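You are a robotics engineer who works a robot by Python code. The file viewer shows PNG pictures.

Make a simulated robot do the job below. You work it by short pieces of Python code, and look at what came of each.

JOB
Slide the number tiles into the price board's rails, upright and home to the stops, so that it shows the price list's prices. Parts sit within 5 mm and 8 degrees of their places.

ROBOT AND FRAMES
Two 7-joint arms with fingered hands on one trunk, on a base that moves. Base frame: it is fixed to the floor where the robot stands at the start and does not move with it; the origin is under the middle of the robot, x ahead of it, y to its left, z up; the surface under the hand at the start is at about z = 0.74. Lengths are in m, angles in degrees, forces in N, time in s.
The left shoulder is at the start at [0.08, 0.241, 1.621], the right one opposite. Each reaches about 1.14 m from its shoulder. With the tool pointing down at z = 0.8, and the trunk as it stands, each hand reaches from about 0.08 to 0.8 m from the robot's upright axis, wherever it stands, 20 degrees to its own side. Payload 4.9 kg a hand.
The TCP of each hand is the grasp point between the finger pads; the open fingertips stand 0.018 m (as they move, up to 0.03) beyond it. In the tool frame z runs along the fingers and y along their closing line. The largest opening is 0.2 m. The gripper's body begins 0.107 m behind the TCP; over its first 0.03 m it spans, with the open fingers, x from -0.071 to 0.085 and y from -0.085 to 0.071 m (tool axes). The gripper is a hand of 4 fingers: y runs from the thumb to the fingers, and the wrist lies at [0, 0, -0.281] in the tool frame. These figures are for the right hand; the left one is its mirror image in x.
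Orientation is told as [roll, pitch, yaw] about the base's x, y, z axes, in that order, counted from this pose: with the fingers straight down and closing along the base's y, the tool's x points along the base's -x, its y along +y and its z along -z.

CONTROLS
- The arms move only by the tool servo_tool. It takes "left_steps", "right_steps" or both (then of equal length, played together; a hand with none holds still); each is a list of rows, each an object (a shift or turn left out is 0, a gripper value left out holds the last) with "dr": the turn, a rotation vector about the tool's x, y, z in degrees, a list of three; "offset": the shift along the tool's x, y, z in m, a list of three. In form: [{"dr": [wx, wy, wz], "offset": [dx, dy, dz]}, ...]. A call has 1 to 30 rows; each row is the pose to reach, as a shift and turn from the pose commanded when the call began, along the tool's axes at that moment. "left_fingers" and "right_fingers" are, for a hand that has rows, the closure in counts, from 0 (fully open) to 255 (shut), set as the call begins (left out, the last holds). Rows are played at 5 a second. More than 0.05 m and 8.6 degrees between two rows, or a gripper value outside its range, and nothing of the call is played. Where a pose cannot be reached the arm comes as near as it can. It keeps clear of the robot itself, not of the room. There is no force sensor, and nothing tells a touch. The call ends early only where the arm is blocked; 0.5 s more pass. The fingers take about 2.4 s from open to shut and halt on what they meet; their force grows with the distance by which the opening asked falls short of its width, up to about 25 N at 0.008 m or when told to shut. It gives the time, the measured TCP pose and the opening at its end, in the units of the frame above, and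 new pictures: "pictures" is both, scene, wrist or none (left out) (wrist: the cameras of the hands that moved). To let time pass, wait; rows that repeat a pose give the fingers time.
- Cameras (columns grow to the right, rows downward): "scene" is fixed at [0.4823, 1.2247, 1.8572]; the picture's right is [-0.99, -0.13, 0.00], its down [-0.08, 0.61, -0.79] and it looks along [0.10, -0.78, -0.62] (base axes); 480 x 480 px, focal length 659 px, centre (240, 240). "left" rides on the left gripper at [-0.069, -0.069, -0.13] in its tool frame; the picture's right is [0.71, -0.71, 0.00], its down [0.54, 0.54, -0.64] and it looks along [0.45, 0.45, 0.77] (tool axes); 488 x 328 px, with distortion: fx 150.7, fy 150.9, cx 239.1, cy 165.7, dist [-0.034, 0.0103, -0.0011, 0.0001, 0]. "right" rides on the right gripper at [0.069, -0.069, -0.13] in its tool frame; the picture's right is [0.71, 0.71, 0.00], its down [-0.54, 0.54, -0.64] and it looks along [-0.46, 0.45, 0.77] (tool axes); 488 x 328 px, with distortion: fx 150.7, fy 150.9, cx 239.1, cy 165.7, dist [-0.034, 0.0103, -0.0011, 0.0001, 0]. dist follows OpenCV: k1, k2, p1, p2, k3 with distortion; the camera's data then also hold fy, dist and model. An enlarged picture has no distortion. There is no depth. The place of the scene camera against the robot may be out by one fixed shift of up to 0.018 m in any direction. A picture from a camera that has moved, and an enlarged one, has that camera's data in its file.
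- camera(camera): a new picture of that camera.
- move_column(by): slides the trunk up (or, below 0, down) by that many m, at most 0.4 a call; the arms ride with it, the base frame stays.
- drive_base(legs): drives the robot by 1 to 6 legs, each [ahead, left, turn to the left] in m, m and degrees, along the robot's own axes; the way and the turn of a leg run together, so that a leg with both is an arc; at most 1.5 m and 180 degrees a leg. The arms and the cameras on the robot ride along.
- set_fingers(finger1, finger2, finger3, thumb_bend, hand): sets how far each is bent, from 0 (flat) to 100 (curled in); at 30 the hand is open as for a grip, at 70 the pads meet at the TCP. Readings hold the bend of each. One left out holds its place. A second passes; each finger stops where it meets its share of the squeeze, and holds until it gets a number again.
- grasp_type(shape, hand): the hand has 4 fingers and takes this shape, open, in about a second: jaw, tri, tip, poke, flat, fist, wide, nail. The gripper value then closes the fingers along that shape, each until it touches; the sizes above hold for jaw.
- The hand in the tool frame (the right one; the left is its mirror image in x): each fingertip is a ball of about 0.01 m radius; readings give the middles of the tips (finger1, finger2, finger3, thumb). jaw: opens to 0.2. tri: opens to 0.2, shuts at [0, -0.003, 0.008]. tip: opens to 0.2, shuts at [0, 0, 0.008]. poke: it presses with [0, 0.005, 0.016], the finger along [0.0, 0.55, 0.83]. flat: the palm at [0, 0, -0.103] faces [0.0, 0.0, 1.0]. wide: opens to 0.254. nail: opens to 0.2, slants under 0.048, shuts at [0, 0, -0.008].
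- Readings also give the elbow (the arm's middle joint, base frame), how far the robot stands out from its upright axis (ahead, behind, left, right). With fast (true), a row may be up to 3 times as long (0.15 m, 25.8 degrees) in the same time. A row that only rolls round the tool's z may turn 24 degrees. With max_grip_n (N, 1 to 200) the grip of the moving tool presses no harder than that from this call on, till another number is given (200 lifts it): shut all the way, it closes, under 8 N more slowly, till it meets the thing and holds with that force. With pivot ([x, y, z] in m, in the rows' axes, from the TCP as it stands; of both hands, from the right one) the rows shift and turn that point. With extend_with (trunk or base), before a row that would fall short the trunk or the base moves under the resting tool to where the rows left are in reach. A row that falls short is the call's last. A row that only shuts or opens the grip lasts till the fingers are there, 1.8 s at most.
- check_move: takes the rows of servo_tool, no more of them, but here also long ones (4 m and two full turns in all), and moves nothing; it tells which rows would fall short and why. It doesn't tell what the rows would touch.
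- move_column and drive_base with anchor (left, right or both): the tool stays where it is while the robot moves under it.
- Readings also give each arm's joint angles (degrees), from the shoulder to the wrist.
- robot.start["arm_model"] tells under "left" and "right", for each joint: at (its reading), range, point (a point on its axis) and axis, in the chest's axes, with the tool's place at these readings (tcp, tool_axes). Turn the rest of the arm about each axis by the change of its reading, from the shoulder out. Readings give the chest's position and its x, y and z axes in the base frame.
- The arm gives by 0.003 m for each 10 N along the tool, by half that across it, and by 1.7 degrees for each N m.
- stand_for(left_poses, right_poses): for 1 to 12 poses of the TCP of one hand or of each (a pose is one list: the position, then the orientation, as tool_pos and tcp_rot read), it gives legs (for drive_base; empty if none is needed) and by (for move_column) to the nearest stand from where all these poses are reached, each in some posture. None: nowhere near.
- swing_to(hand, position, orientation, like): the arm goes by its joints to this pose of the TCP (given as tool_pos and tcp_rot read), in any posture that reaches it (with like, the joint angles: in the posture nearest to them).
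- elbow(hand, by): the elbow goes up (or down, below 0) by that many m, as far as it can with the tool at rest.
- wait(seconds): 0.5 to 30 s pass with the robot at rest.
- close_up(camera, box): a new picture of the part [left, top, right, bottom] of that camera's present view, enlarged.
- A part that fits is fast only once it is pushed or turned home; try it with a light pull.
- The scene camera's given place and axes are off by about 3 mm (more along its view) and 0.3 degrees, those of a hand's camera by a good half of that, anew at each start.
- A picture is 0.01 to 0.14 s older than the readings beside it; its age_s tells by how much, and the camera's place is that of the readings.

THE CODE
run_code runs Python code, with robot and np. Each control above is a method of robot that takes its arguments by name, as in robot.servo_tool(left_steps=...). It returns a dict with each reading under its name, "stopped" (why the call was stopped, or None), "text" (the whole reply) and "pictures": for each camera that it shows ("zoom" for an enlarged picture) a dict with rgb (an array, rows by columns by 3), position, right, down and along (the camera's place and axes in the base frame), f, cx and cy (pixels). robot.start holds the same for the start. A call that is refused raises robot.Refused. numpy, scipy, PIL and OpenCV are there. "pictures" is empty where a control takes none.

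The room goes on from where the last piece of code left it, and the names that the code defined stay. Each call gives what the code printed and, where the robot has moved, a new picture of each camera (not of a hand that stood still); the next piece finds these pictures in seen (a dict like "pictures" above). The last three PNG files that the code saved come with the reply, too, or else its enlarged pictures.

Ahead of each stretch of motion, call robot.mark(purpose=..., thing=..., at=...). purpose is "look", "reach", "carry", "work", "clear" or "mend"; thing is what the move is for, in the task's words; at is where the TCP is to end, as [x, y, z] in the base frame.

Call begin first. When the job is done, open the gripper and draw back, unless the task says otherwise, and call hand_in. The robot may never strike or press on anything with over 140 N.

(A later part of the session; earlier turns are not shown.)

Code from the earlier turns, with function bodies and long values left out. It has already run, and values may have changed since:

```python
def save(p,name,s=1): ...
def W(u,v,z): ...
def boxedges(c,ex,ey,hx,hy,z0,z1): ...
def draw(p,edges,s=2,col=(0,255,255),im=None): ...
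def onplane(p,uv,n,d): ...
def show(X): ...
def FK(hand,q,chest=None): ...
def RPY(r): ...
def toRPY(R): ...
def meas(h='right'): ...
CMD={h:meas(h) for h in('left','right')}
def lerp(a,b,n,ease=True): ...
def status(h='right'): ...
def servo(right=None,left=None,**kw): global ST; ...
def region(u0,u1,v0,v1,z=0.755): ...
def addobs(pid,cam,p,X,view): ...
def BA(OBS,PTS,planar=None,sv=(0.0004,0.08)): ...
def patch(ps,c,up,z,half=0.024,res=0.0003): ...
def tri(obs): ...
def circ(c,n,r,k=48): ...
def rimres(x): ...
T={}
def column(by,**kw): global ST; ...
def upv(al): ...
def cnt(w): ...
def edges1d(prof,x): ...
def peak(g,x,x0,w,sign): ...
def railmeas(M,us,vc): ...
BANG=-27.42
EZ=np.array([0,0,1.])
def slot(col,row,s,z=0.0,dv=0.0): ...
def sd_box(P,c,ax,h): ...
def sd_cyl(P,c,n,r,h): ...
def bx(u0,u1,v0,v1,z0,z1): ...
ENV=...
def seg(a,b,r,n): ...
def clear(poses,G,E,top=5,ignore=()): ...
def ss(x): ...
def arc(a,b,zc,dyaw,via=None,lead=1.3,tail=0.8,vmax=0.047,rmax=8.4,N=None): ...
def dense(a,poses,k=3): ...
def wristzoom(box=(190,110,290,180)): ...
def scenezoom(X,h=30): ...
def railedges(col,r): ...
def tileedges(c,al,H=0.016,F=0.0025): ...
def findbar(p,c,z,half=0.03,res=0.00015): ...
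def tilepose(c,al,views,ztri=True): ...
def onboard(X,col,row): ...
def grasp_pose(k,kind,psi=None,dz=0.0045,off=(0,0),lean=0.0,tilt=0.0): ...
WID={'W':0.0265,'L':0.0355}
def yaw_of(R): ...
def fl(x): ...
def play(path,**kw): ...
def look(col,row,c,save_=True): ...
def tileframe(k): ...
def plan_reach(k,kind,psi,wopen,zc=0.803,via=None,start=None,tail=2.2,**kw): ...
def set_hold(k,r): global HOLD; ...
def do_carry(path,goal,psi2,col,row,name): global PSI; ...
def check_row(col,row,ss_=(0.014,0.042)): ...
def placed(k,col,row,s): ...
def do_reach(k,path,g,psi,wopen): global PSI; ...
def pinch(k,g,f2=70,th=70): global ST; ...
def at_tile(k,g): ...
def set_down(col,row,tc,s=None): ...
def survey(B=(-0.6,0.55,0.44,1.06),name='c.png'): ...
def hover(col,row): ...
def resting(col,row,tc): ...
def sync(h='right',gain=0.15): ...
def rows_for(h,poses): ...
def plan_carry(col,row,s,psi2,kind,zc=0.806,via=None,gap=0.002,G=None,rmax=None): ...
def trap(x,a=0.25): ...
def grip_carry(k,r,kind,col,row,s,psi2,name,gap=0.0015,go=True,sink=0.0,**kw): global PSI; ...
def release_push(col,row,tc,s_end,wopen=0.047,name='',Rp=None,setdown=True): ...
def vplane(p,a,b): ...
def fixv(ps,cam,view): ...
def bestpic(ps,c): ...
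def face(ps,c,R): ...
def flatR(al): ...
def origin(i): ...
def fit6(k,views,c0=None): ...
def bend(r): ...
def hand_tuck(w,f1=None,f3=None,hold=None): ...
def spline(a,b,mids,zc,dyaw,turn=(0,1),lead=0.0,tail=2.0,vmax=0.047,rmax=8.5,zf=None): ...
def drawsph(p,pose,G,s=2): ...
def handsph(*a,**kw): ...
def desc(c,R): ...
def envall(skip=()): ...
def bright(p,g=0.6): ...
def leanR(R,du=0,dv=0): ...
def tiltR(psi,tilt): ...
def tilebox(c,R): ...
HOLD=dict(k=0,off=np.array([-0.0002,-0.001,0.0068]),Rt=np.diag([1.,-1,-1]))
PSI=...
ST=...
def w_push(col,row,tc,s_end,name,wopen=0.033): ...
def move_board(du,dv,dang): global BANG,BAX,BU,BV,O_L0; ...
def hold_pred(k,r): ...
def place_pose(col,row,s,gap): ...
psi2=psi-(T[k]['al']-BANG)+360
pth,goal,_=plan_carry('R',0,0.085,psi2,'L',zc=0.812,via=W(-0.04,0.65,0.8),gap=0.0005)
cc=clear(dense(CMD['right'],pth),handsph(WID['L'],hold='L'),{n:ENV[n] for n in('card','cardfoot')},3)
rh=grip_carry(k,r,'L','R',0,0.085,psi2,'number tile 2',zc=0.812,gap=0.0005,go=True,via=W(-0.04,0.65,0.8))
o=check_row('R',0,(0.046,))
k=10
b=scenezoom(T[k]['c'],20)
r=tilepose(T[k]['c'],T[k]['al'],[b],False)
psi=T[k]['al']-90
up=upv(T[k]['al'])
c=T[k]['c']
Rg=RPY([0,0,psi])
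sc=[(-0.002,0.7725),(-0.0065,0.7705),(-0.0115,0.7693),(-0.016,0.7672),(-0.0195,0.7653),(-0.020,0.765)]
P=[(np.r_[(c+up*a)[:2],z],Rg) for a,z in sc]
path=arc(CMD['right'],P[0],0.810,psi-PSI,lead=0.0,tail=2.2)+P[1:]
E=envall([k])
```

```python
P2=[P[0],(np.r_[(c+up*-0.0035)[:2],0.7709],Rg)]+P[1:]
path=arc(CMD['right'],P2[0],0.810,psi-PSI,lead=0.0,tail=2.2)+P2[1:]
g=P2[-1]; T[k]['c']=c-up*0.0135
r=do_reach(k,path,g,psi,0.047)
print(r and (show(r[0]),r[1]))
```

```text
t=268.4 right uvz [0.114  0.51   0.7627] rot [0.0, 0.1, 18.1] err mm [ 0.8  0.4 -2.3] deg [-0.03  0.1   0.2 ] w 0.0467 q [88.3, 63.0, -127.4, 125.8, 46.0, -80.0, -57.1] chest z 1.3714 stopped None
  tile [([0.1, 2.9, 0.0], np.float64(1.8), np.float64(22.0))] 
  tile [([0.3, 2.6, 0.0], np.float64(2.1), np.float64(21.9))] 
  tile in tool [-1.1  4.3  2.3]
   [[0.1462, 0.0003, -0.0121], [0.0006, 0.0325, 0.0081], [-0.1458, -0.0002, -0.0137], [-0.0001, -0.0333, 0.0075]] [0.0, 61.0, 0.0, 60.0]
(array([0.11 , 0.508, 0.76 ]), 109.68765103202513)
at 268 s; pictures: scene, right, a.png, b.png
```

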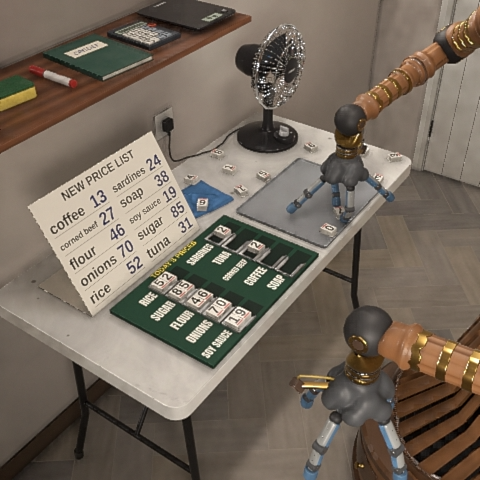

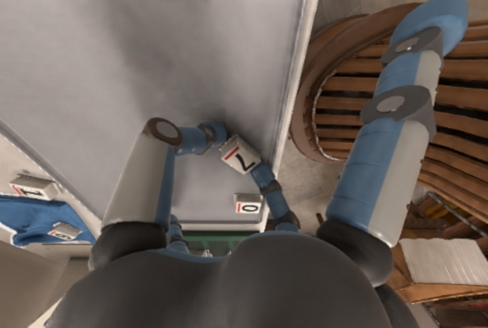

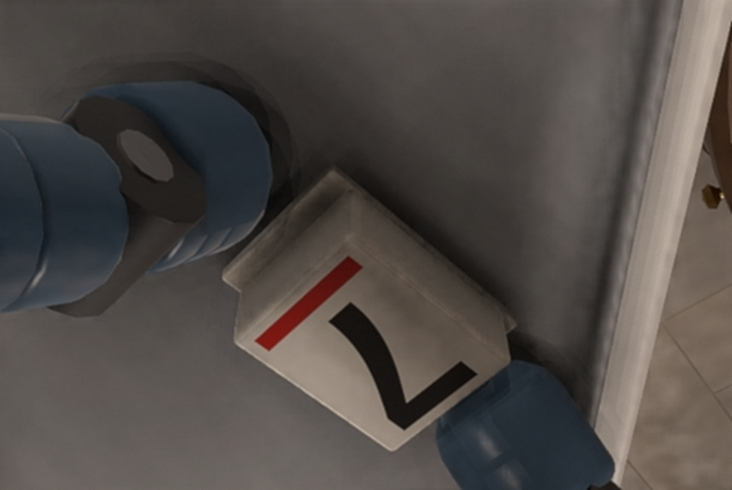

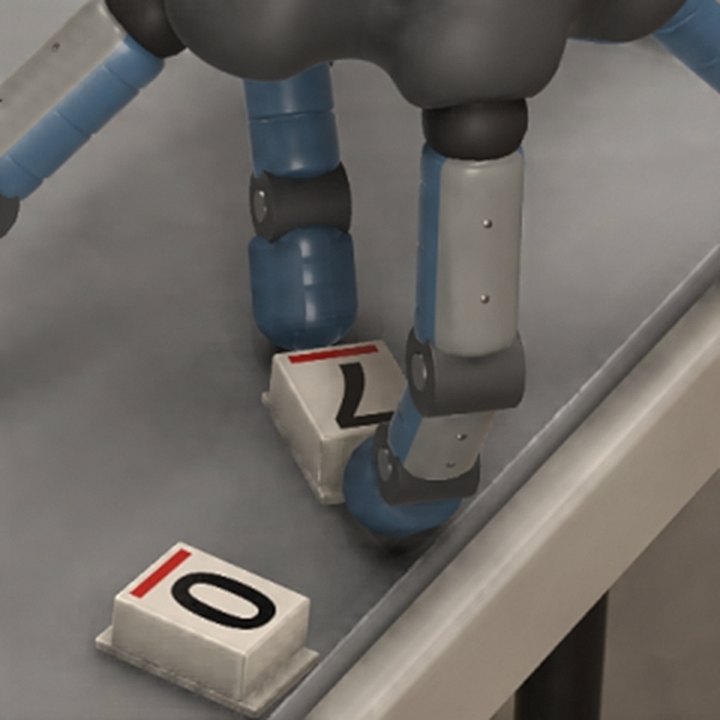

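```python
psi2=psi-(r[1]-BANG)
rh=grip_carry(k,r,'L','R',2,0.085,psi2,'number tile 7',zc=0.812,gap=0.0,sink=-0.0015,go=True)
```

```text
rows 22 turn -137 [('held/board', 2.2, 62), ('f2tip/board', 3.7, 62), ('thtip/board', 3.7, 62), ('f1/board', 5.2, 62), ('held/wallR2-1', 5.6, 62), ('held/wallR21', 6.4, 62), ('thtip/wallR31', 10.2, 62), ('thtip/wallR2-1', 10.2, 62)]
every row is in reach
t=273.8 right uvz [-0.1275  0.6098  0.7769] rot [0.0, 0.0, -118.8] err mm [-0.4  1.  -0. ] deg [0.   0.   0.19] w 0.0343 q [50.6, 32.5, -82.4, 101.2, 33.1, -103.4, 67.8] chest z 1.3702 stopped None
   [[0.1153, -0.0008, 0.0076], [-0.0001, 0.0246, 0.0086], [-0.116, 0.0001, 0.0061], [0.0001, -0.025, 0.0072]] [26.0, 64.0, 26.0, 63.0]
  tile [([0.2, -0.3, 0.8], np.float64(-0.1), np.float64(22.2)), ([0.4, -1.1, 0.8], np.float64(0.1), np.float64(22.1))] z 0.7727 res [np.float64(1.3), np.float64(1.3)]
  tile [([0.6, 0.0, 0.0], np.float64(-0.1), np.float64(22.2)), ([1.3, -0.6, -0.0], np.float64(0.1), np.float64(22.1))] 
  on board s,dv,z [85.2, -1.1, 772.0] angle -0.0
at 274 s; pictures: scene, right, a.png, b.png
```

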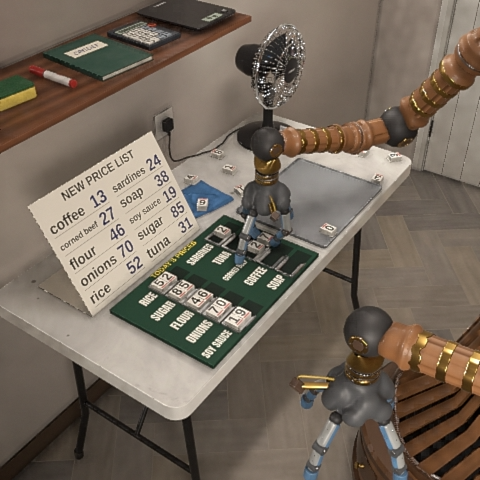

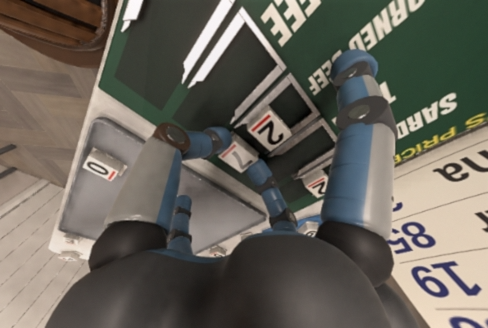

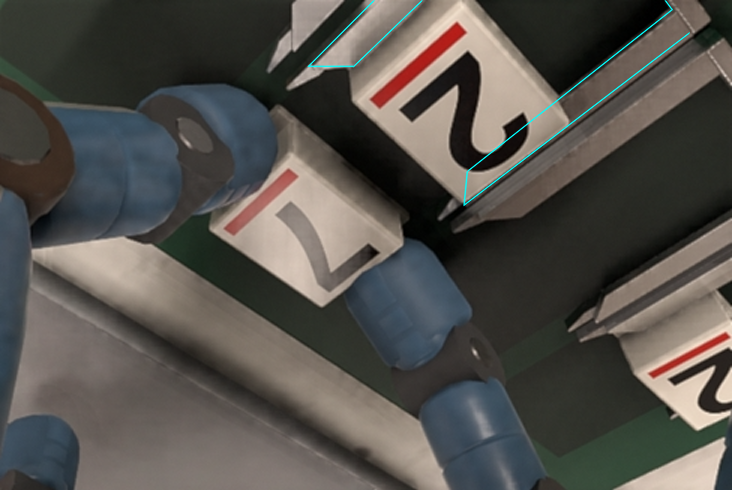

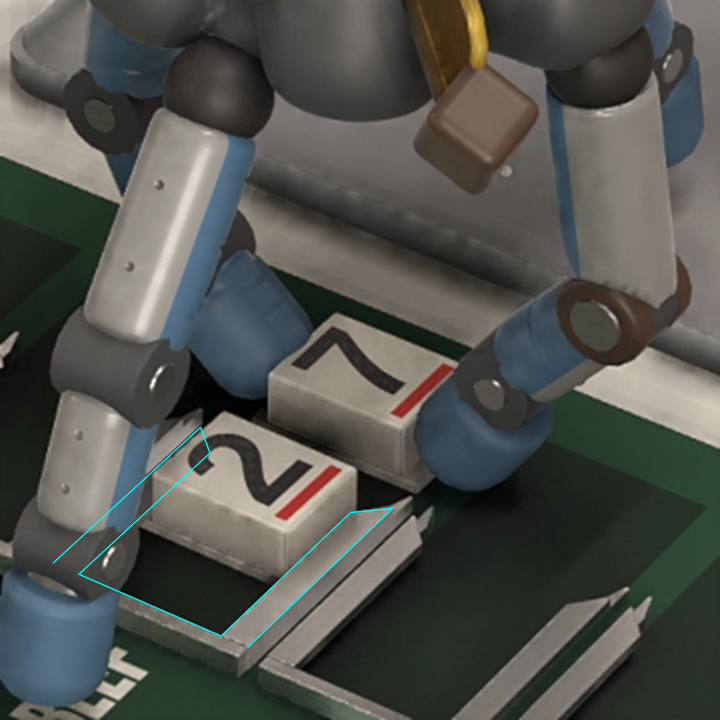

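```python
def push(col,row,tc,s_end,name):
    global PSI
    ps=BANG+90+180*round((PSI-BANG-90)/180)
    release_push(col,row,tc,s_end,name=name,Rp=RPY([0,0,ps])); PSI=ps
push('R',2,rh[0],0.0402,'number tile 7')
o=check_row('R',2)
placed(9,'R',2,0.014); placed(10,'R',2,0.042)
for k in (22,23,18):
    b=scenezoom(T[k]['c'],20); r=tilepose(T[k]['c'],T[k]['al'],[b],False)
k=22
for psi in (T[k]['al']+90,T[k]['al']-90):
    path,g=plan_reach(k,'L',psi,0.047,zc=0.810,dz=0.0052)
    print(clear([g],handsph(WID['L'],(0.116,0.006)),envall([k]),6))
```

```text
t=276.5 right uvz [-0.0953  0.6093  0.7752] rot [0.2, -0.1, -117.4] err mm [-0.8  0.2 -1.6] deg [-0.18 -0.13 -0.2 ] w 0.0474 q [57.6, 31.3, -85.8, 104.2, 32.1, -104.1, 63.7] chest z 1.3702 stopped None
t=279.9 right uvz [-0.1385  0.6119  0.8021] rot [0.3, 0.0, -117.4] err mm [ 0.7 -0.9  1.3] deg [-0.14 -0.27 -0.2 ] w 0.0084 q [48.2, 34.3, -80.6, 102.5, 34.9, -105.2, 68.6] chest z 1.3714 stopped None
   [[0.1435, 0.0005, -0.0103], [-0.0004, 0.0143, 0.0074], [-0.1465, 0.0002, -0.0125], [-0.0001, -0.0135, 0.0076]] [0.0, 68.0, 0.0, 68.0]
  tile [([0.3, -0.1, 0.0], np.float64(0.2), np.float64(22.0))] 
  s,dv [14.3 -0.1] angle 0.2
  tile [([0.3, 0.1, 0.0], np.float64(-0.3), np.float64(22.1))] 
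  s,dv [42.3  0.1] angle -0.3
  tile [([-0.0, -0.0, -0.0], np.float64(-0.2), np.float64(22.0))] 
  tile [([-0.1, -0.0, 0.0], np.float64(0.3), np.float64(22.1))] 
  tile [([-0.2, -0.3, -0.0], np.float64(-0.0), np.float64(22.0))] 
rows 18 turn 92 [('f2tip/table', 3.3, 53), ('thtip/table', 3.3, 53), ('f2tip/T22', 5.7, 53), ('thtip/T22', 5.7, 53), ('f2tip/F22', 6.0, 53), ('thtip/F22', 6.0, 53), ('f2/T22', 12.1, 53)]
every row is in reach
[('f1/T23', -0.9, 0), ('f2tip/table', 3.3, 0), ('thtip/table', 3.3, 0), ('f1/table', 4.8, 0), ('f3/table', 4.8, 0), ('f1/F23', 7.4, 0)]
rows 18 turn -88 [('f2tip/table', 3.3, 53), ('thtip/table', 3.3, 53), ('f2tip/T22', 5.7, 53), ('thtip/T22', 5.7, 53), ('f2tip/F22', 6.0, 53), ('thtip/F22', 6.0, 53), ('f2/T22', 12.1, 53)]
every row is in reach
[('f3/T23', -0.9, 0), ('f2tip/table', 3.3, 0), ('thtip/table', 3.3, 0), ('f1/table', 4.8, 0), ('f3/table', 4.8, 0), ('f3/F23', 7.4, 0)]
at 280 s; pictures: scene, right, a.png, b.png
```

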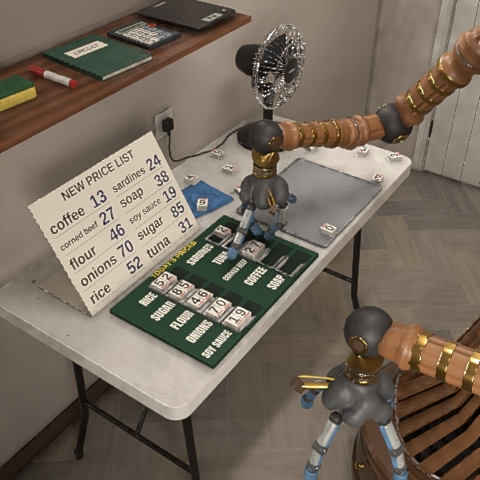

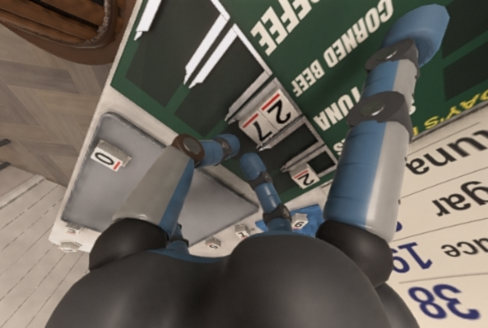

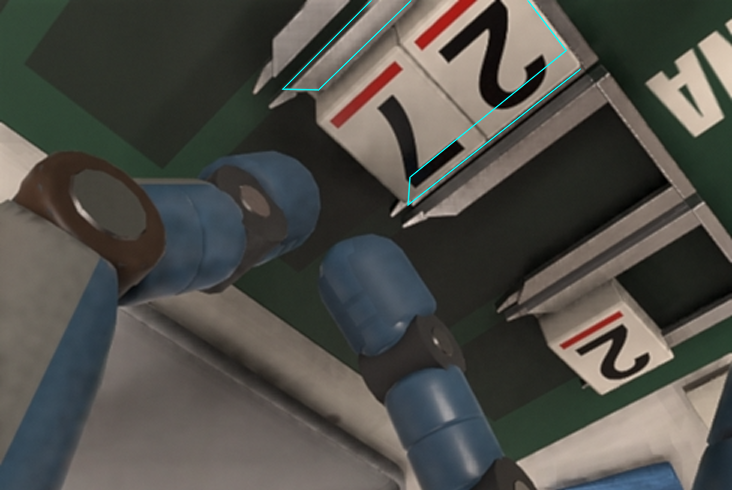

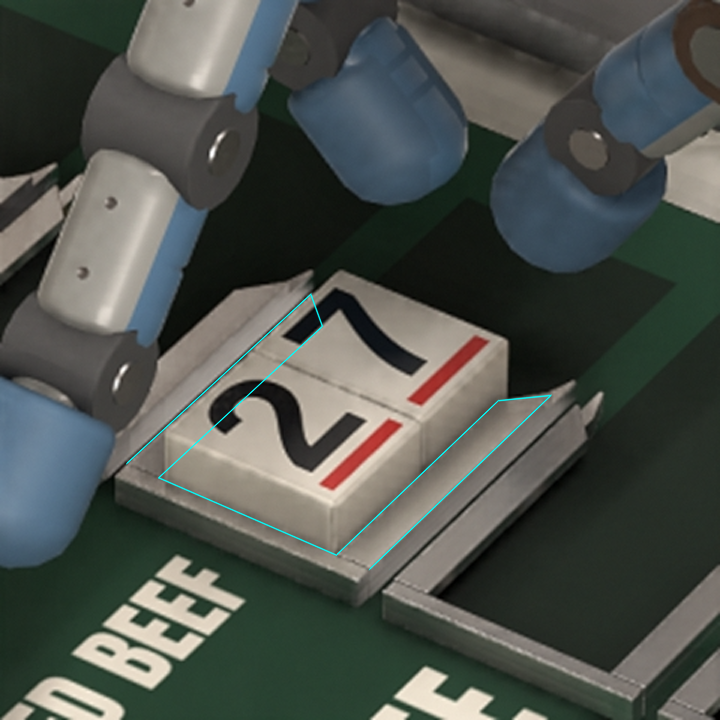

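```python
k=23; psi=T[k]['al']-90
path,g=plan_reach(k,'L',psi,0.047,zc=0.810,dz=0.0052)
cc=clear([g],handsph(WID['L'],(0.116,0.006)),envall([k]),6); print(cc)
assert cc[0][1]>1
r=do_reach(k,path,g,psi,0.047)
psi2=psi-(r[1]-BANG)
grip_carry(k,r,'L','R',1,0.085,psi2,'number tile 3',zc=0.812,gap=0.0,go=False)
```

```text
rows 18 turn 48 [('f2tip/table', 3.5, 53), ('thtip/table', 3.5, 53), ('thtip/T23', 5.7, 53), ('f2tip/T23', 5.7, 53), ('thtip/F23', 6.0, 53), ('f2tip/F23', 6.0, 53), ('th/T23', 12.1, 53)]
every row is in reach
[('f2tip/table', 3.5, 0), ('thtip/table', 3.5, 0), ('f2/table', 14.0, 0), ('th/table', 14.0, 0), ('f1/table', 29.6, 0), ('f3/table', 40.7, 0)]
t=284.7 right uvz [0.4896 0.5079 0.7633] rot [-0.1, 0.1, -68.9] err mm [ 0.  -2.4  1.8] deg [0.06 0.13 0.1 ] w 0.047 q [105.6, 95.2, -144.2, 111.1, 70.5, -38.2, -8.6] chest z 1.3706 stopped None
  tile [([-0.1, 0.0, 0.0], np.float64(0.2), np.float64(21.9))] 
  tile in tool [2.3 0.9 7. ]
   [[0.1435, 0.0005, -0.0103], [-0.0001, 0.0335, 0.0079], [-0.1465, 0.0002, -0.0125], [-0.0002, -0.0329, 0.008]] [0.0, 61.0, 0.0, 61.0]
rows 19 turn -48 [('held/board', 3.4, 53), ('f2tip/board', 4.9, 53), ('thtip/board', 4.9, 53), ('f1/board', 6.4, 53), ('held/wallR1-1', 9.1, 53), ('held/wallR11', 9.4, 53), ('held/wallR21', 13.6, 53), ('held/wallR0-1', 14.0, 53)]
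every row is in reach
at 285 s; pictures: scene, right, a.png, b.png
```

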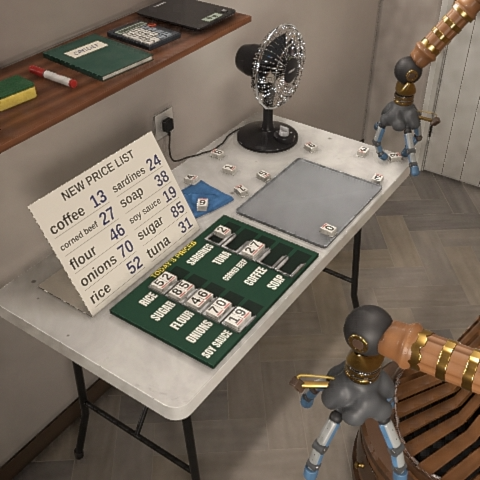

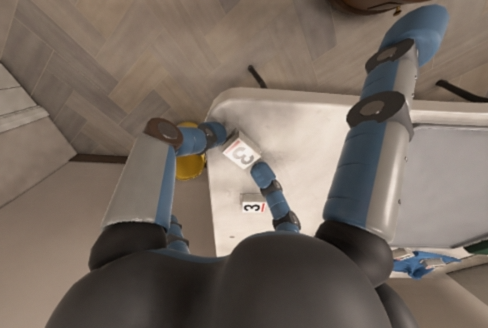

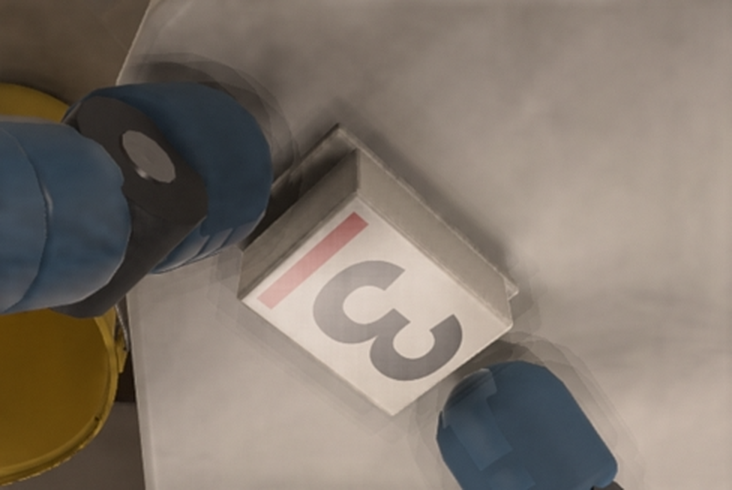

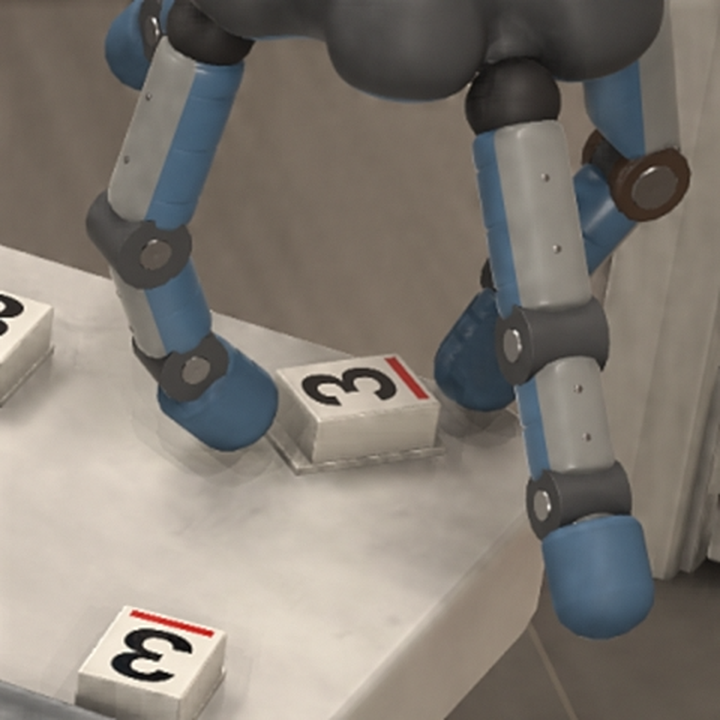

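```python
rh=grip_carry(k,r,'L','R',1,0.085,psi2,'number tile 3',zc=0.812,gap=0.0,sink=0.001,go=True)
```

```text
rows 19 turn -48 [('held/board', 2.4, 53), ('f2tip/board', 3.9, 53), ('thtip/board', 3.9, 53), ('f1/board', 5.4, 53), ('held/wallR1-1', 8.8, 53), ('held/wallR11', 9.2, 53), ('held/wallR21', 13.4, 53), ('f1/stopR1', 13.5, 53)]
every row is in reach
t=289.7 right uvz [-0.1245  0.6645  0.7763] rot [0.4, 0.0, -117.0] err mm [-1.2  2.  -0.8] deg [-0.18 -0.36  0.41] w 0.0338 q [45.2, 66.1, -107.8, 94.3, 63.5, -75.5, 83.5] chest z 1.3707 stopped None
   [[0.1159, -0.0003, 0.006], [0.0006, 0.0251, 0.0067], [-0.1164, -0.0002, 0.0072], [-0.0005, -0.0255, 0.0076]] [26.0, 64.0, 26.0, 63.0]
  tile [([-1.7, -0.6, 2.9], np.float64(0.8), np.float64(21.7)), ([-1.2, -2.2, 2.9], np.float64(0.5), np.float64(21.9))] z 0.7741 res [np.float64(2.6), np.float64(2.5)]
  tile [([-0.2, 0.7, 0.0], np.float64(0.8), np.float64(21.7)), ([2.0, -0.1, 0.0], np.float64(0.5), np.float64(21.9))] 
  on board s,dv,z [84.7, -1.7, 771.2] angle 0.7
at 290 s; pictures: scene, right, a.png, b.png
```

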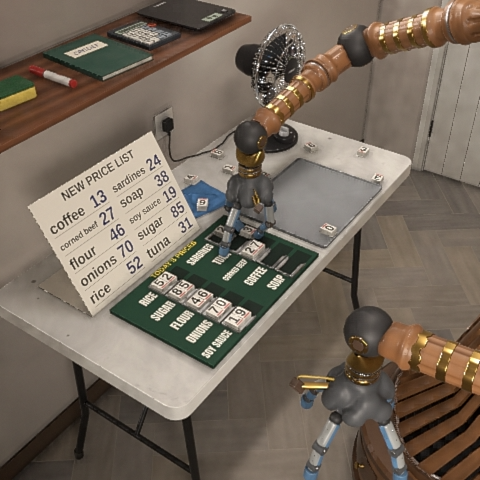

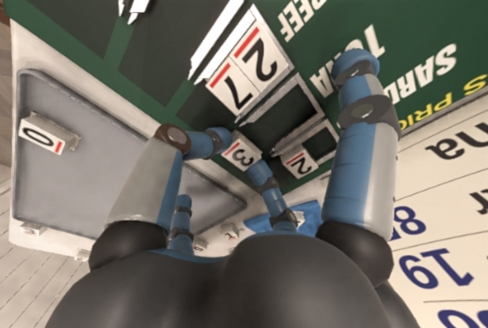

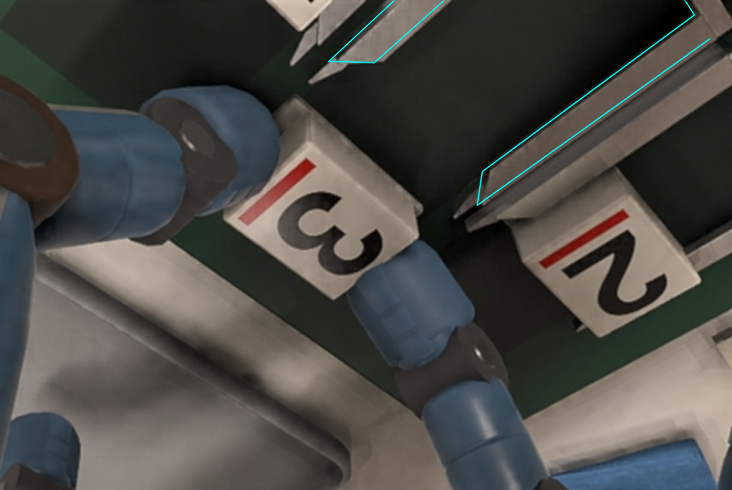

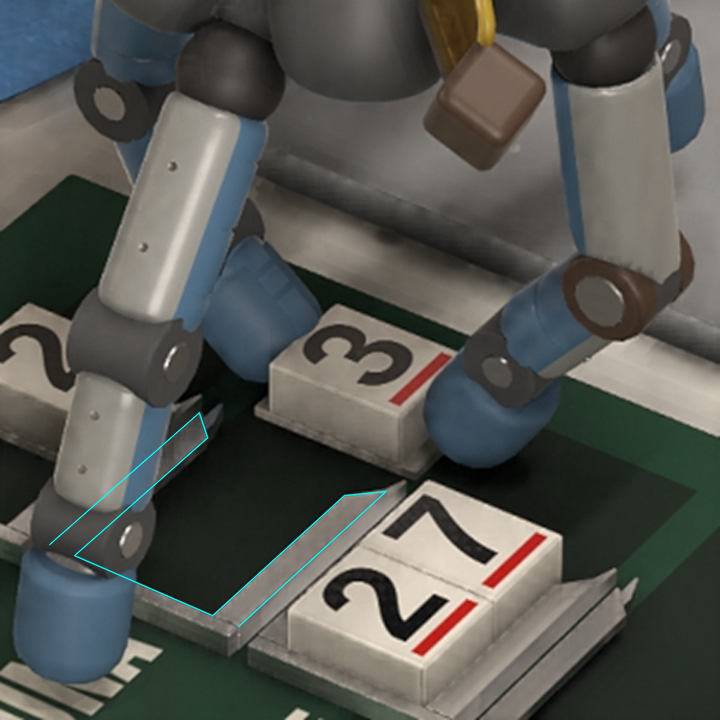

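```python
push('R',1,slot('R',1,0.0845,0.7722,-0.0021),0.045,'number tile 3')
o=check_row('R',1,(0.045,))
placed(23,'R',1,float(onboard(o[0][0],'R',1)[0]))
k=6
b=scenezoom(T[k]['c'],20); r=tilepose(T[k]['c'],T[k]['al'],[b],False); save(b,'c.png')
for psi in (T[k]['al']-270,):
    path,g=plan_reach(k,'L',psi,0.047,zc=0.810,dz=0.0052)
    print(clear([g],handsph(WID['L'],(0.116,0.006)),envall([k]),6))
print(show(ENV['cloth'][1]),ENV['cloth'][2:])
```

```text
t=290.1 right uvz [-0.1257  0.6675  0.7769] rot [0.4, 0.0, -117.0] err mm [0.1 2.8 0. ] deg [-0.18 -0.36  0.41] w 0.0338 q [45.0, 66.1, -107.6, 94.0, 63.6, -75.5, 83.2] chest z 1.3706 stopped None
t=292.8 right uvz [-0.0966  0.6656  0.7756] rot [-0.1, -0.4, -117.2] err mm [-0.7  1.  -1.2] deg [-0.31  0.27 -0.  ] w 0.0484 q [48.4, 66.9, -109.1, 96.1, 63.9, -75.2, 82.3] chest z 1.3698 stopped None
t=297.3 right uvz [-0.1336  0.6679  0.7996] rot [0.1, -0.3, -117.1] err mm [ 0.7 -0.9 -1.2] deg [-0.31  0.05  0.1 ] w 0.0084 q [44.0, 67.5, -105.6, 94.9, 65.4, -77.7, 83.8] chest z 1.37 stopped None
   [[0.1445, 0.0003, -0.0111], [0.0, 0.0139, 0.0084], [-0.1459, -0.0002, -0.0132], [-0.0006, -0.0139, 0.0076]] [0.0, 68.0, 0.0, 68.0]
  tile [([-1.0, -0.1, 0.0], np.float64(0.9), np.float64(22.1))] 
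  s,dv [44.  -0.1] angle 0.9
rows 8 turn -22 [('thtip/rimB', 0.7, 23), ('f1/T1', 0.7, 23), ('f2tip/table', 3.2, 23), ('thtip/table', 3.2, 23), ('thtip/tray', 3.8, 23), ('th/rimB', 3.9, 23), ('f2tip/T6', 5.7, 23)]
every row is in reach
[('f1/T1', -8.9, 0), ('f3/rimB', -5.8, 0), ('f1/F1', -2.8, 0), ('f1/cloth', -0.8, 0), ('f3/tray', 0.7, 0), ('f3/T12', 2.7, 0)]
[-0.064  0.885  0.742] (array([[-0.58778525,  0.80901699,  0.        ],
       [-0.80901699, -0.58778525,  0.        ],
       [ 0.        ,  0.        ,  1.        ]]), array([0.073, 0.075, 0.003]))
at 297 s; pictures: scene, right, a.png, b.png, c.png
```

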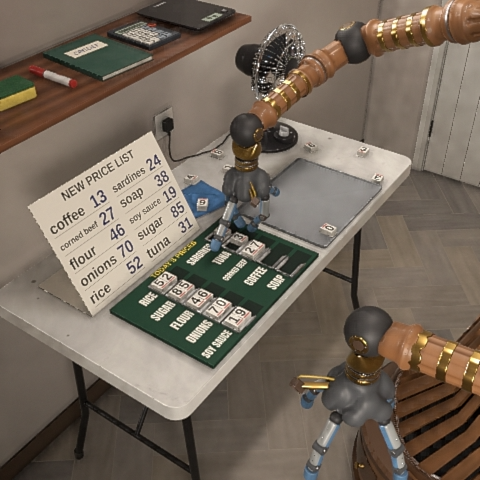

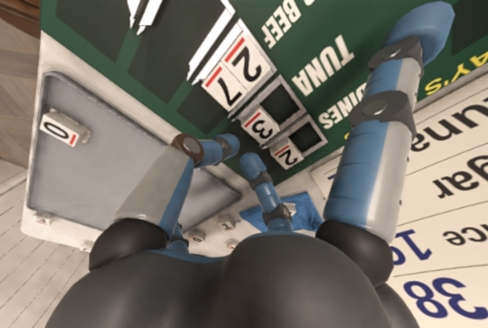

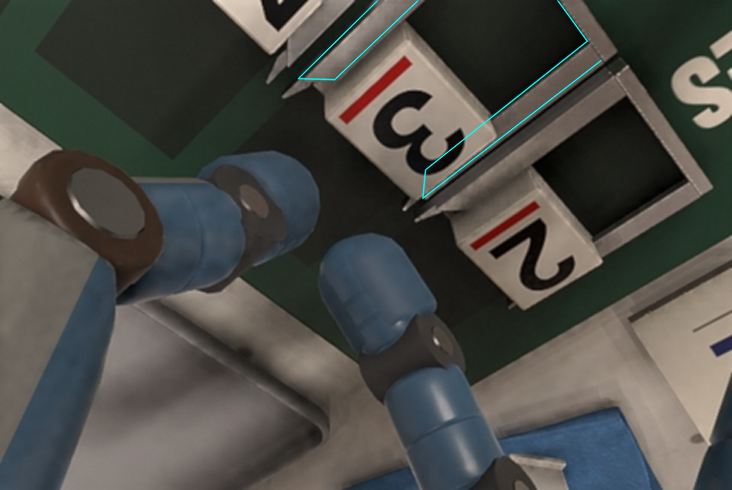

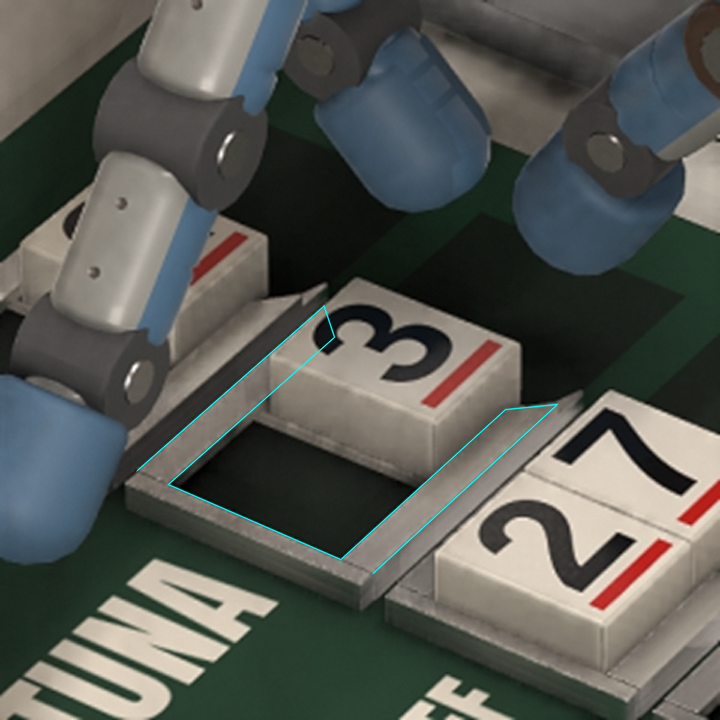

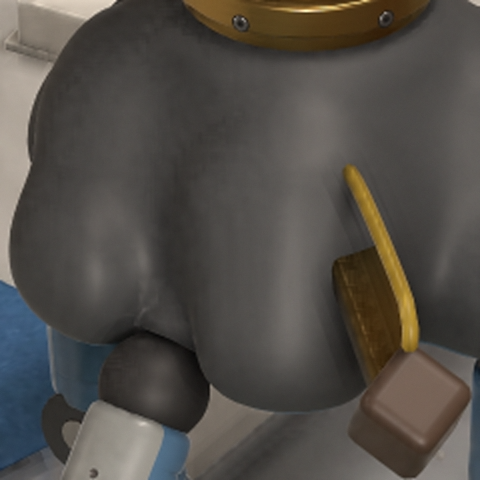

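```python
def evalg(k,kind,psi,wopen,skip=(),**kw):
    g=grasp_pose(k,kind,psi,**kw); E=envall([k,*skip]); 
    f=lambda G:[x[:2] for x in clear([g],G,E,12) if not(x[0] in('f2tip/table','thtip/table'))][:3]
    print(k,kind,round(psi),kw,'\n   open',f(handsph(wopen)),'\n   half',f(handsph(WID[kind],(0.131,-0.002))),'\n   sunk',f(handsph(WID[kind],(0.116,0.006))))
evalg(6,'W',T[6]['al']-180,0.040,skip=(11,),dz=0.0052)
for dp in(-12,12): evalg(6,'L',T[6]['al']-270+dp,0.046,skip=(11,),dz=0.0052)
for lean in(0,-2,-4): evalg(11,'L',T[11]['al']-90,0.047,dz=0.0052,lean=lean)
evalg(11,'W',T[11]['al'],0.040,dz=0.0052)
evalg(18,'W',T[18]['al']-180,0.040,dz=0.0052)
for n in ('fanbase','fanbase2','knob','pole','cage','motor','cord'): print(n,ENV[n])
```

```text
6 W -49 {'dz': 0.0052} 
   open [('f2tip/cloth', 13.6), ('f2/table', 13.7), ('th/table', 13.7)] 
   half [('f1/tray', 8.7), ('f1/table', 12.7), ('f3/table', 12.7)] 
   sunk [('f1/tray', 0.7), ('f1/table', 4.7), ('f3/table', 4.7)]
6 L -151 {'dz': 0.0052} 
   open [('thtip/rimB', 4.3), ('f1/T1', 4.6), ('th/rimB', 5.7)] 
   half [('f1/T1', 0.5), ('f1/F1', 6.6), ('f1/cloth', 7.2)] 
   sunk [('f1/cloth', -0.8), ('f3/tray', 0.7), ('f1/table', 4.7)]
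6 L -127 {'dz': 0.0052} 
   open [('thtip/rimB', -0.7), ('f1/T1', 2.7), ('thtip/tray', 2.8)] 
   half [('f1/T1', -1.8), ('f3/T12', 2.1), ('thtip/rimB', 4.3)] 
   sunk [('f3/T12', -11.5), ('f1/cloth', -0.8), ('f3/F12', 1.9)]
11 L -110 {'dz': 0.0052, 'lean': 0} 
   open [('f3/fanbase', 4.8), ('f3/fanbase2', 10.9), ('f2/table', 13.8)] 
   half [('f3/fanbase', -1.9), ('f1/cloth', 7.3), ('f1/table', 12.8)] 
   sunk [('f1/cloth', -0.6), ('f1/table', 4.8), ('f3/table', 4.8)]
11 L -110 {'dz': 0.0052, 'lean': -2} 
   open [('f3/fanbase', 9.8), ('f1/cloth', 11.2), ('f3/fanbase2', 13.1)] 
   half [('f3/fanbase', 2.0), ('f1/cloth', 2.7), ('f1/table', 8.2)] 
   sunk [('f1/cloth', -4.5), ('f1/table', 0.7), ('f3/table', 8.8)]
11 L -110 {'dz': 0.0052, 'lean': -4} 
   open [('f1/cloth', 6.2), ('f1/table', 11.7), ('f2/table', 13.7)] 
   half [('f1/cloth', -1.9), ('f1/table', 3.6), ('f3/fanbase', 6.4)] 
   sunk [('f1/cloth', -8.0), ('f1/table', -3.3), ('f3/fanbase', 11.7)]
11 W -20 {'dz': 0.0052} 
   open [('f1/rimB', 11.3), ('f1/T12', 13.2), ('f2/table', 13.8)] 
   half [('f1/T12', -1.8), ('f1/rimB', 5.5), ('f1/F12', 10.0)] 
   sunk [('f1/T12', -10.9), ('f1/F12', 2.0), ('f1/table', 4.8)]
18 W -111 {'dz': 0.0052} 
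   open [('f1/rimF', 13.0), ('f2/table', 14.3), ('th/table', 14.3)] 
   half [('f1/rimF', 5.5), ('f1/tray', 9.3), ('f1/table', 13.3)] 
   sunk [('f1/rimF', 1.2), ('f1/tray', 1.3), ('f1/table', 5.3)]
fanbase ('c', array([ 0.65796959, -0.75275761,  0.748     ]), array([0., 0., 1.]), 0.108, 0.009)
fanbase2 ('c', array([ 0.65796959, -0.75275761,  0.755     ]), array([0., 0., 1.]), 0.08, 0.013)
knob ('c', array([ 0.60038933, -0.73800925,  0.77      ]), array([0., 0., 1.]), 0.037, 0.03)
pole ('c', array([ 0.6672997 , -0.76087852,  0.87      ]), array([0., 0., 1.]), 0.025, 0.13)
cage ('c', array([ 0.62096736, -0.73727101,  1.        ]), array([ 0.89100652, -0.4539905 ,  0.        ]), 0.136, 0.043)
motor ('c', array([ 0.69402989, -0.77449823,  1.        ]), array([ 0.89100652, -0.4539905 ,  0.        ]), 0.055, 0.06)
cord ('b', array([ 0.82324729, -0.66076558,  0.744     ]), array([[-0.4539905 ,  0.89100652,  0.        ],
       [-0.89100652, -0.4539905 ,  0.        ],
       [ 0.        ,  0.        ,  1.        ]]), array([0.085 , 0.0115, 0.004 ]))
at 297 s; pictures: none, as the robot has not moved
```

```python
def shoulder():
    return np.array([0.08,-0.241,ST['chest position'][2]])
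def armgeo():
    p,R=meas(); w=p-R[:,2]*0.281; e=np.array(ST['right_elbow']); s=shoulder()
    return s,e,w
def swivel(s,e,w):
    a=(w-s)/np.linalg.norm(w-s); up=EZ-a*a[2]; up/=np.linalg.norm(up); rt=np.cross(a,up); d=e-s
    return np.degrees(np.arctan2(d@rt,d@up))
def elbow_at(s,w,sw,L1,L2):
    D=np.linalg.norm(w-s); a=(w-s)/D; x=(L1**2-L2**2+D*D)/(2*D); h=np.sqrt(max(L1**2-x*x,0)); up=EZ-a*a[2]; up/=np.linalg.norm(up); rt=np.cross(a,up)
    return s+a*x+h*(up*np.cos(np.radians(sw))+rt*np.sin(np.radians(sw)))
def foreclear(pose,sw,s=None):
    s=shoulder() if s is None else s; w=pose[0]-pose[1][:,2]*0.281; e=elbow_at(s,w,sw,L1_,L2_)
    P=np.array([w+(e-w)*x for x in np.linspace(0,1,20)])
    return round(float((sd_cyl(P[None],*ENV['cage'][1:]).min()-0.055)*1000)),show(e),round(float(np.linalg.norm(w-s)),3)
s_,e_,w_=armgeo(); L1_,L2_=np.linalg.norm(e_-s_),np.linalg.norm(w_-e_); print(L1_,L2_,swivel(s_,e_,w_),show(s_),show(e_))
k=11; psi=T[k]['al']-90
path,g=plan_reach(k,'L',psi,0.047,zc=0.810,dz=0.0055,lean=-1,off=(-0.002,0))
evalg(k,'L',psi,0.047,dz=0.0055,lean=-1,off=(-0.002,0))
for sw in (30,60,90,110): print(sw,foreclear(g,sw))
```

```text
0.44792983825594834 0.41850945601936934 96.06475797107849 [0.178 0.181 1.37 ] [0.26  0.582 1.189]
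rows 11 turn 7 [('f2tip/table', 3.6, 32), ('thtip/table', 3.6, 32), ('f2tip/T11', 5.7, 32), ('thtip/T11', 5.7, 32), ('f2tip/F11', 6.2, 32), ('thtip/F11', 6.2, 32), ('f3/fanbase', 7.6, 32)]
every row is in reach
11 L -110 {'dz': 0.0055, 'lean': -1, 'off': (-0.002, 0)} 
   open [('f3/fanbase', 7.6), ('f3/fanbase2', 13.8), ('f1/cloth', 14.0)] 
   half [('f3/fanbase', 1.5), ('f1/cloth', 5.3), ('f1/table', 10.8)] 
   sunk [('f1/cloth', -2.5), ('f1/table', 3.0), ('f3/table', 7.1)]
30 (62, array([0.228, 0.624, 1.333]), 0.798)
60 (44, array([0.292, 0.604, 1.277]), 0.798)
90 (32, array([0.317, 0.571, 1.2  ]), 0.798)
110 (32, array([0.309, 0.547, 1.147]), 0.798)
at 297 s; pictures: scene
```

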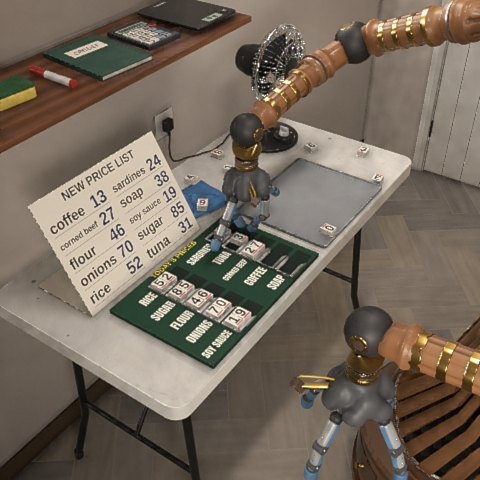

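```python
r=do_reach(k,path,g,psi,0.047)
psi2=psi-(r[1]-BANG)
s_,e_,w_=armgeo(); print(swivel(s_,e_,w_),show(e_))
grip_carry(k,r,'L','R',1,0.085,psi2,'number tile 1',zc=0.812,gap=0.0,go=False)
save(wristzoom((244,0,488,164)),'c.png',1.5)
```

```text
t=300.3 right uvz [0.1258 0.9063 0.763 ] rot [0.2, -1.3, -110.5] err mm [-0.1  0.3  1.4] deg [-0.35 -0.08 -0.23] w 0.0467 q [52.1, 69.5, -103.4, 57.6, 77.6, -68.5, 31.0] chest z 1.3715 stopped None
  tile [([-0.1, 0.2, 0.0], np.float64(-0.3), np.float64(22.1))] 
  tile [([0.0, -0.0, 0.0], np.float64(-0.1), np.float64(21.9))] 
  tile in tool [-2.2  0.4  7. ]
   [[0.1445, 0.0003, -0.0111], [-0.0005, 0.0329, 0.0081], [-0.1459, -0.0002, -0.0132], [-0.0005, -0.0334, 0.0076]] [0.0, 61.0, 0.0, 60.0]
88.6062012616809 [0.319 0.574 1.204]
rows 12 turn -7 [('held/board', 3.5, 32), ('f2tip/board', 5.0, 32), ('thtip/board', 5.0, 32), ('held/wallR1-1', 5.4, 32), ('held/wallR11', 5.6, 32), ('f1/board', 6.5, 32), ('f2tip/wallR11', 10.5, 32), ('f2tip/wallR0-1', 10.6, 32)]
every row is in reach
at 300 s; pictures: scene, right, a.png, b.png, c.png
```

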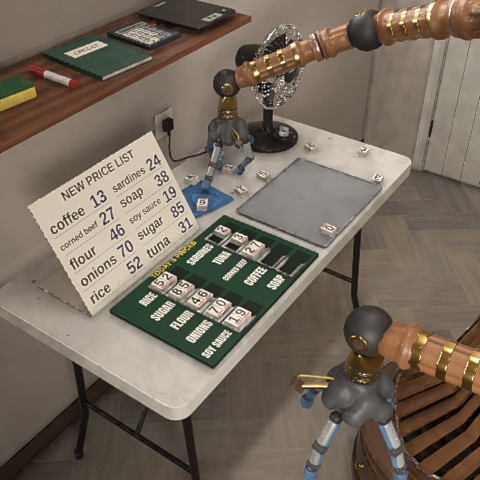

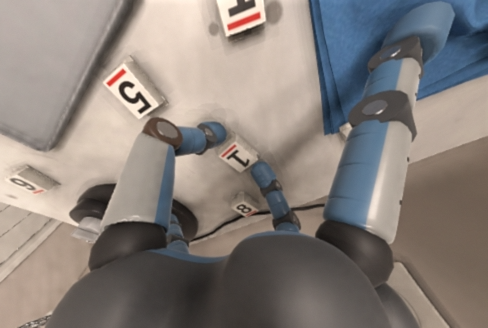

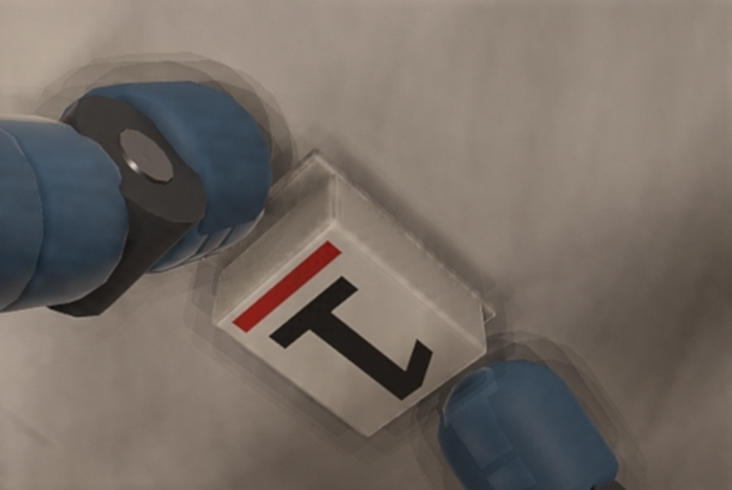

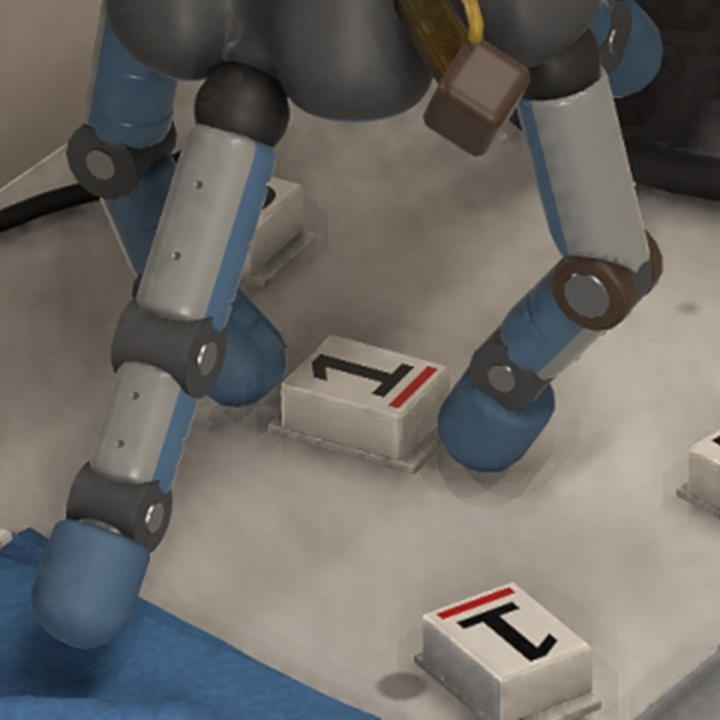

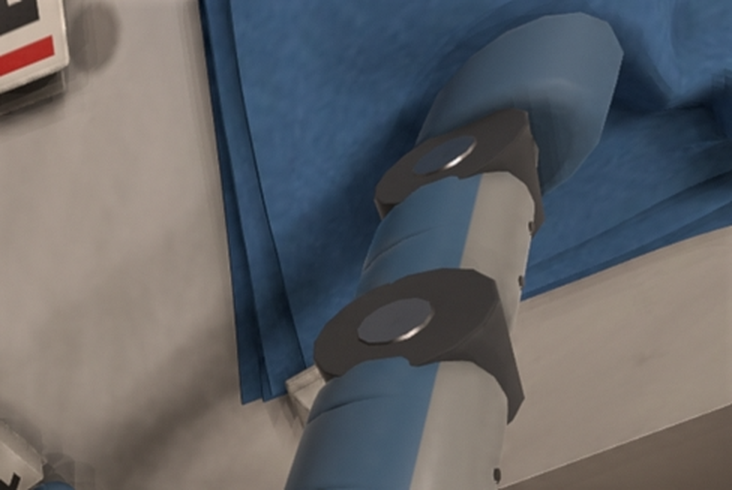

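```python
def grip_carry(k,r,kind,col,row,s,psi2,name,gap=0.0015,go=True,sink=0.0,Rlow=None,npre=4,**kw):
    global PSI
    hold_pred(k,r)
    c0=CMD['right']; zoff=c0[0][2]-r[0][2]; HOLD['off'][2]=0.5*(HOLD['off'][2]+zoff)-sink
    low=(c0[0]-EZ*sink,c0[1] if Rlow is None else Rlow); CMD['right']=low
    path,goal,psi2=plan_carry(col,row,s,psi2,kind,gap=gap,G=handsph(WID[kind],(0.116,0.006),hold=kind),**kw)
    CMD['right']=c0
    if not go: return
    robot.mark(purpose='carry',thing=name,at=fl(goal[0]))
    pre=[low]*npre if (sink or Rlow is not None) else [c0]; f=cnt(WID[kind]-0.008)
    if len(pre)+len(path)<=30: play(pre+path,right_fingers=f)
    else: servo(right=pre+path[:4],right_fingers=f); play(path[4:])
    PSI=psi2
    print('  ',ST['right_fingertips'],ST['right_bend'])
    return hover(col,row)
rh=grip_carry(k,r,'L','R',1,0.085,psi2,'number tile 1',zc=0.812,gap=0.0,sink=0.0006,Rlow=RPY([0,0,psi]),npre=3,go=True)
```

```text
rows 12 turn -7 [('held/board', 2.9, 32), ('f2tip/board', 4.4, 32), ('thtip/board', 4.4, 32), ('held/wallR1-1', 5.1, 32), ('held/wallR11', 5.4, 32), ('f1/board', 5.9, 32), ('f2tip/wallR11', 10.2, 32), ('f2tip/wallR0-1', 10.3, 32)]
every row is in reach
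t=304.3 right uvz [-0.1281  0.6653  0.7778] rot [-0.1, 0.1, -116.8] err mm [-0.9  0.9  0.2] deg [0.13 0.04 0.15] w 0.0341 q [44.6, 66.3, -107.5, 93.4, 64.5, -75.2, 82.6] chest z 1.372 stopped None
   [[0.118, 0.0005, 0.0059], [0.0002, 0.0267, 0.0075], [-0.1157, -0.0002, 0.007], [0.0, -0.0243, 0.0077]] [24.0, 64.0, 26.0, 64.0]
  tile [([-0.4, 0.3, 1.2], np.float64(0.3), np.float64(21.8)), ([-0.5, -0.4, 1.2], np.float64(1.5), np.float64(21.5))] z 0.7733 res [np.float64(1.2), np.float64(1.2)]
  tile [([0.2, 0.8, 0.0], np.float64(0.3), np.float64(21.8)), ([0.8, 0.4, -0.0], np.float64(1.5), np.float64(21.5))] 
  on board s,dv,z [85.1, -0.6, 772.1] angle 0.9
at 304 s; pictures: scene, right, a.png, b.png
```

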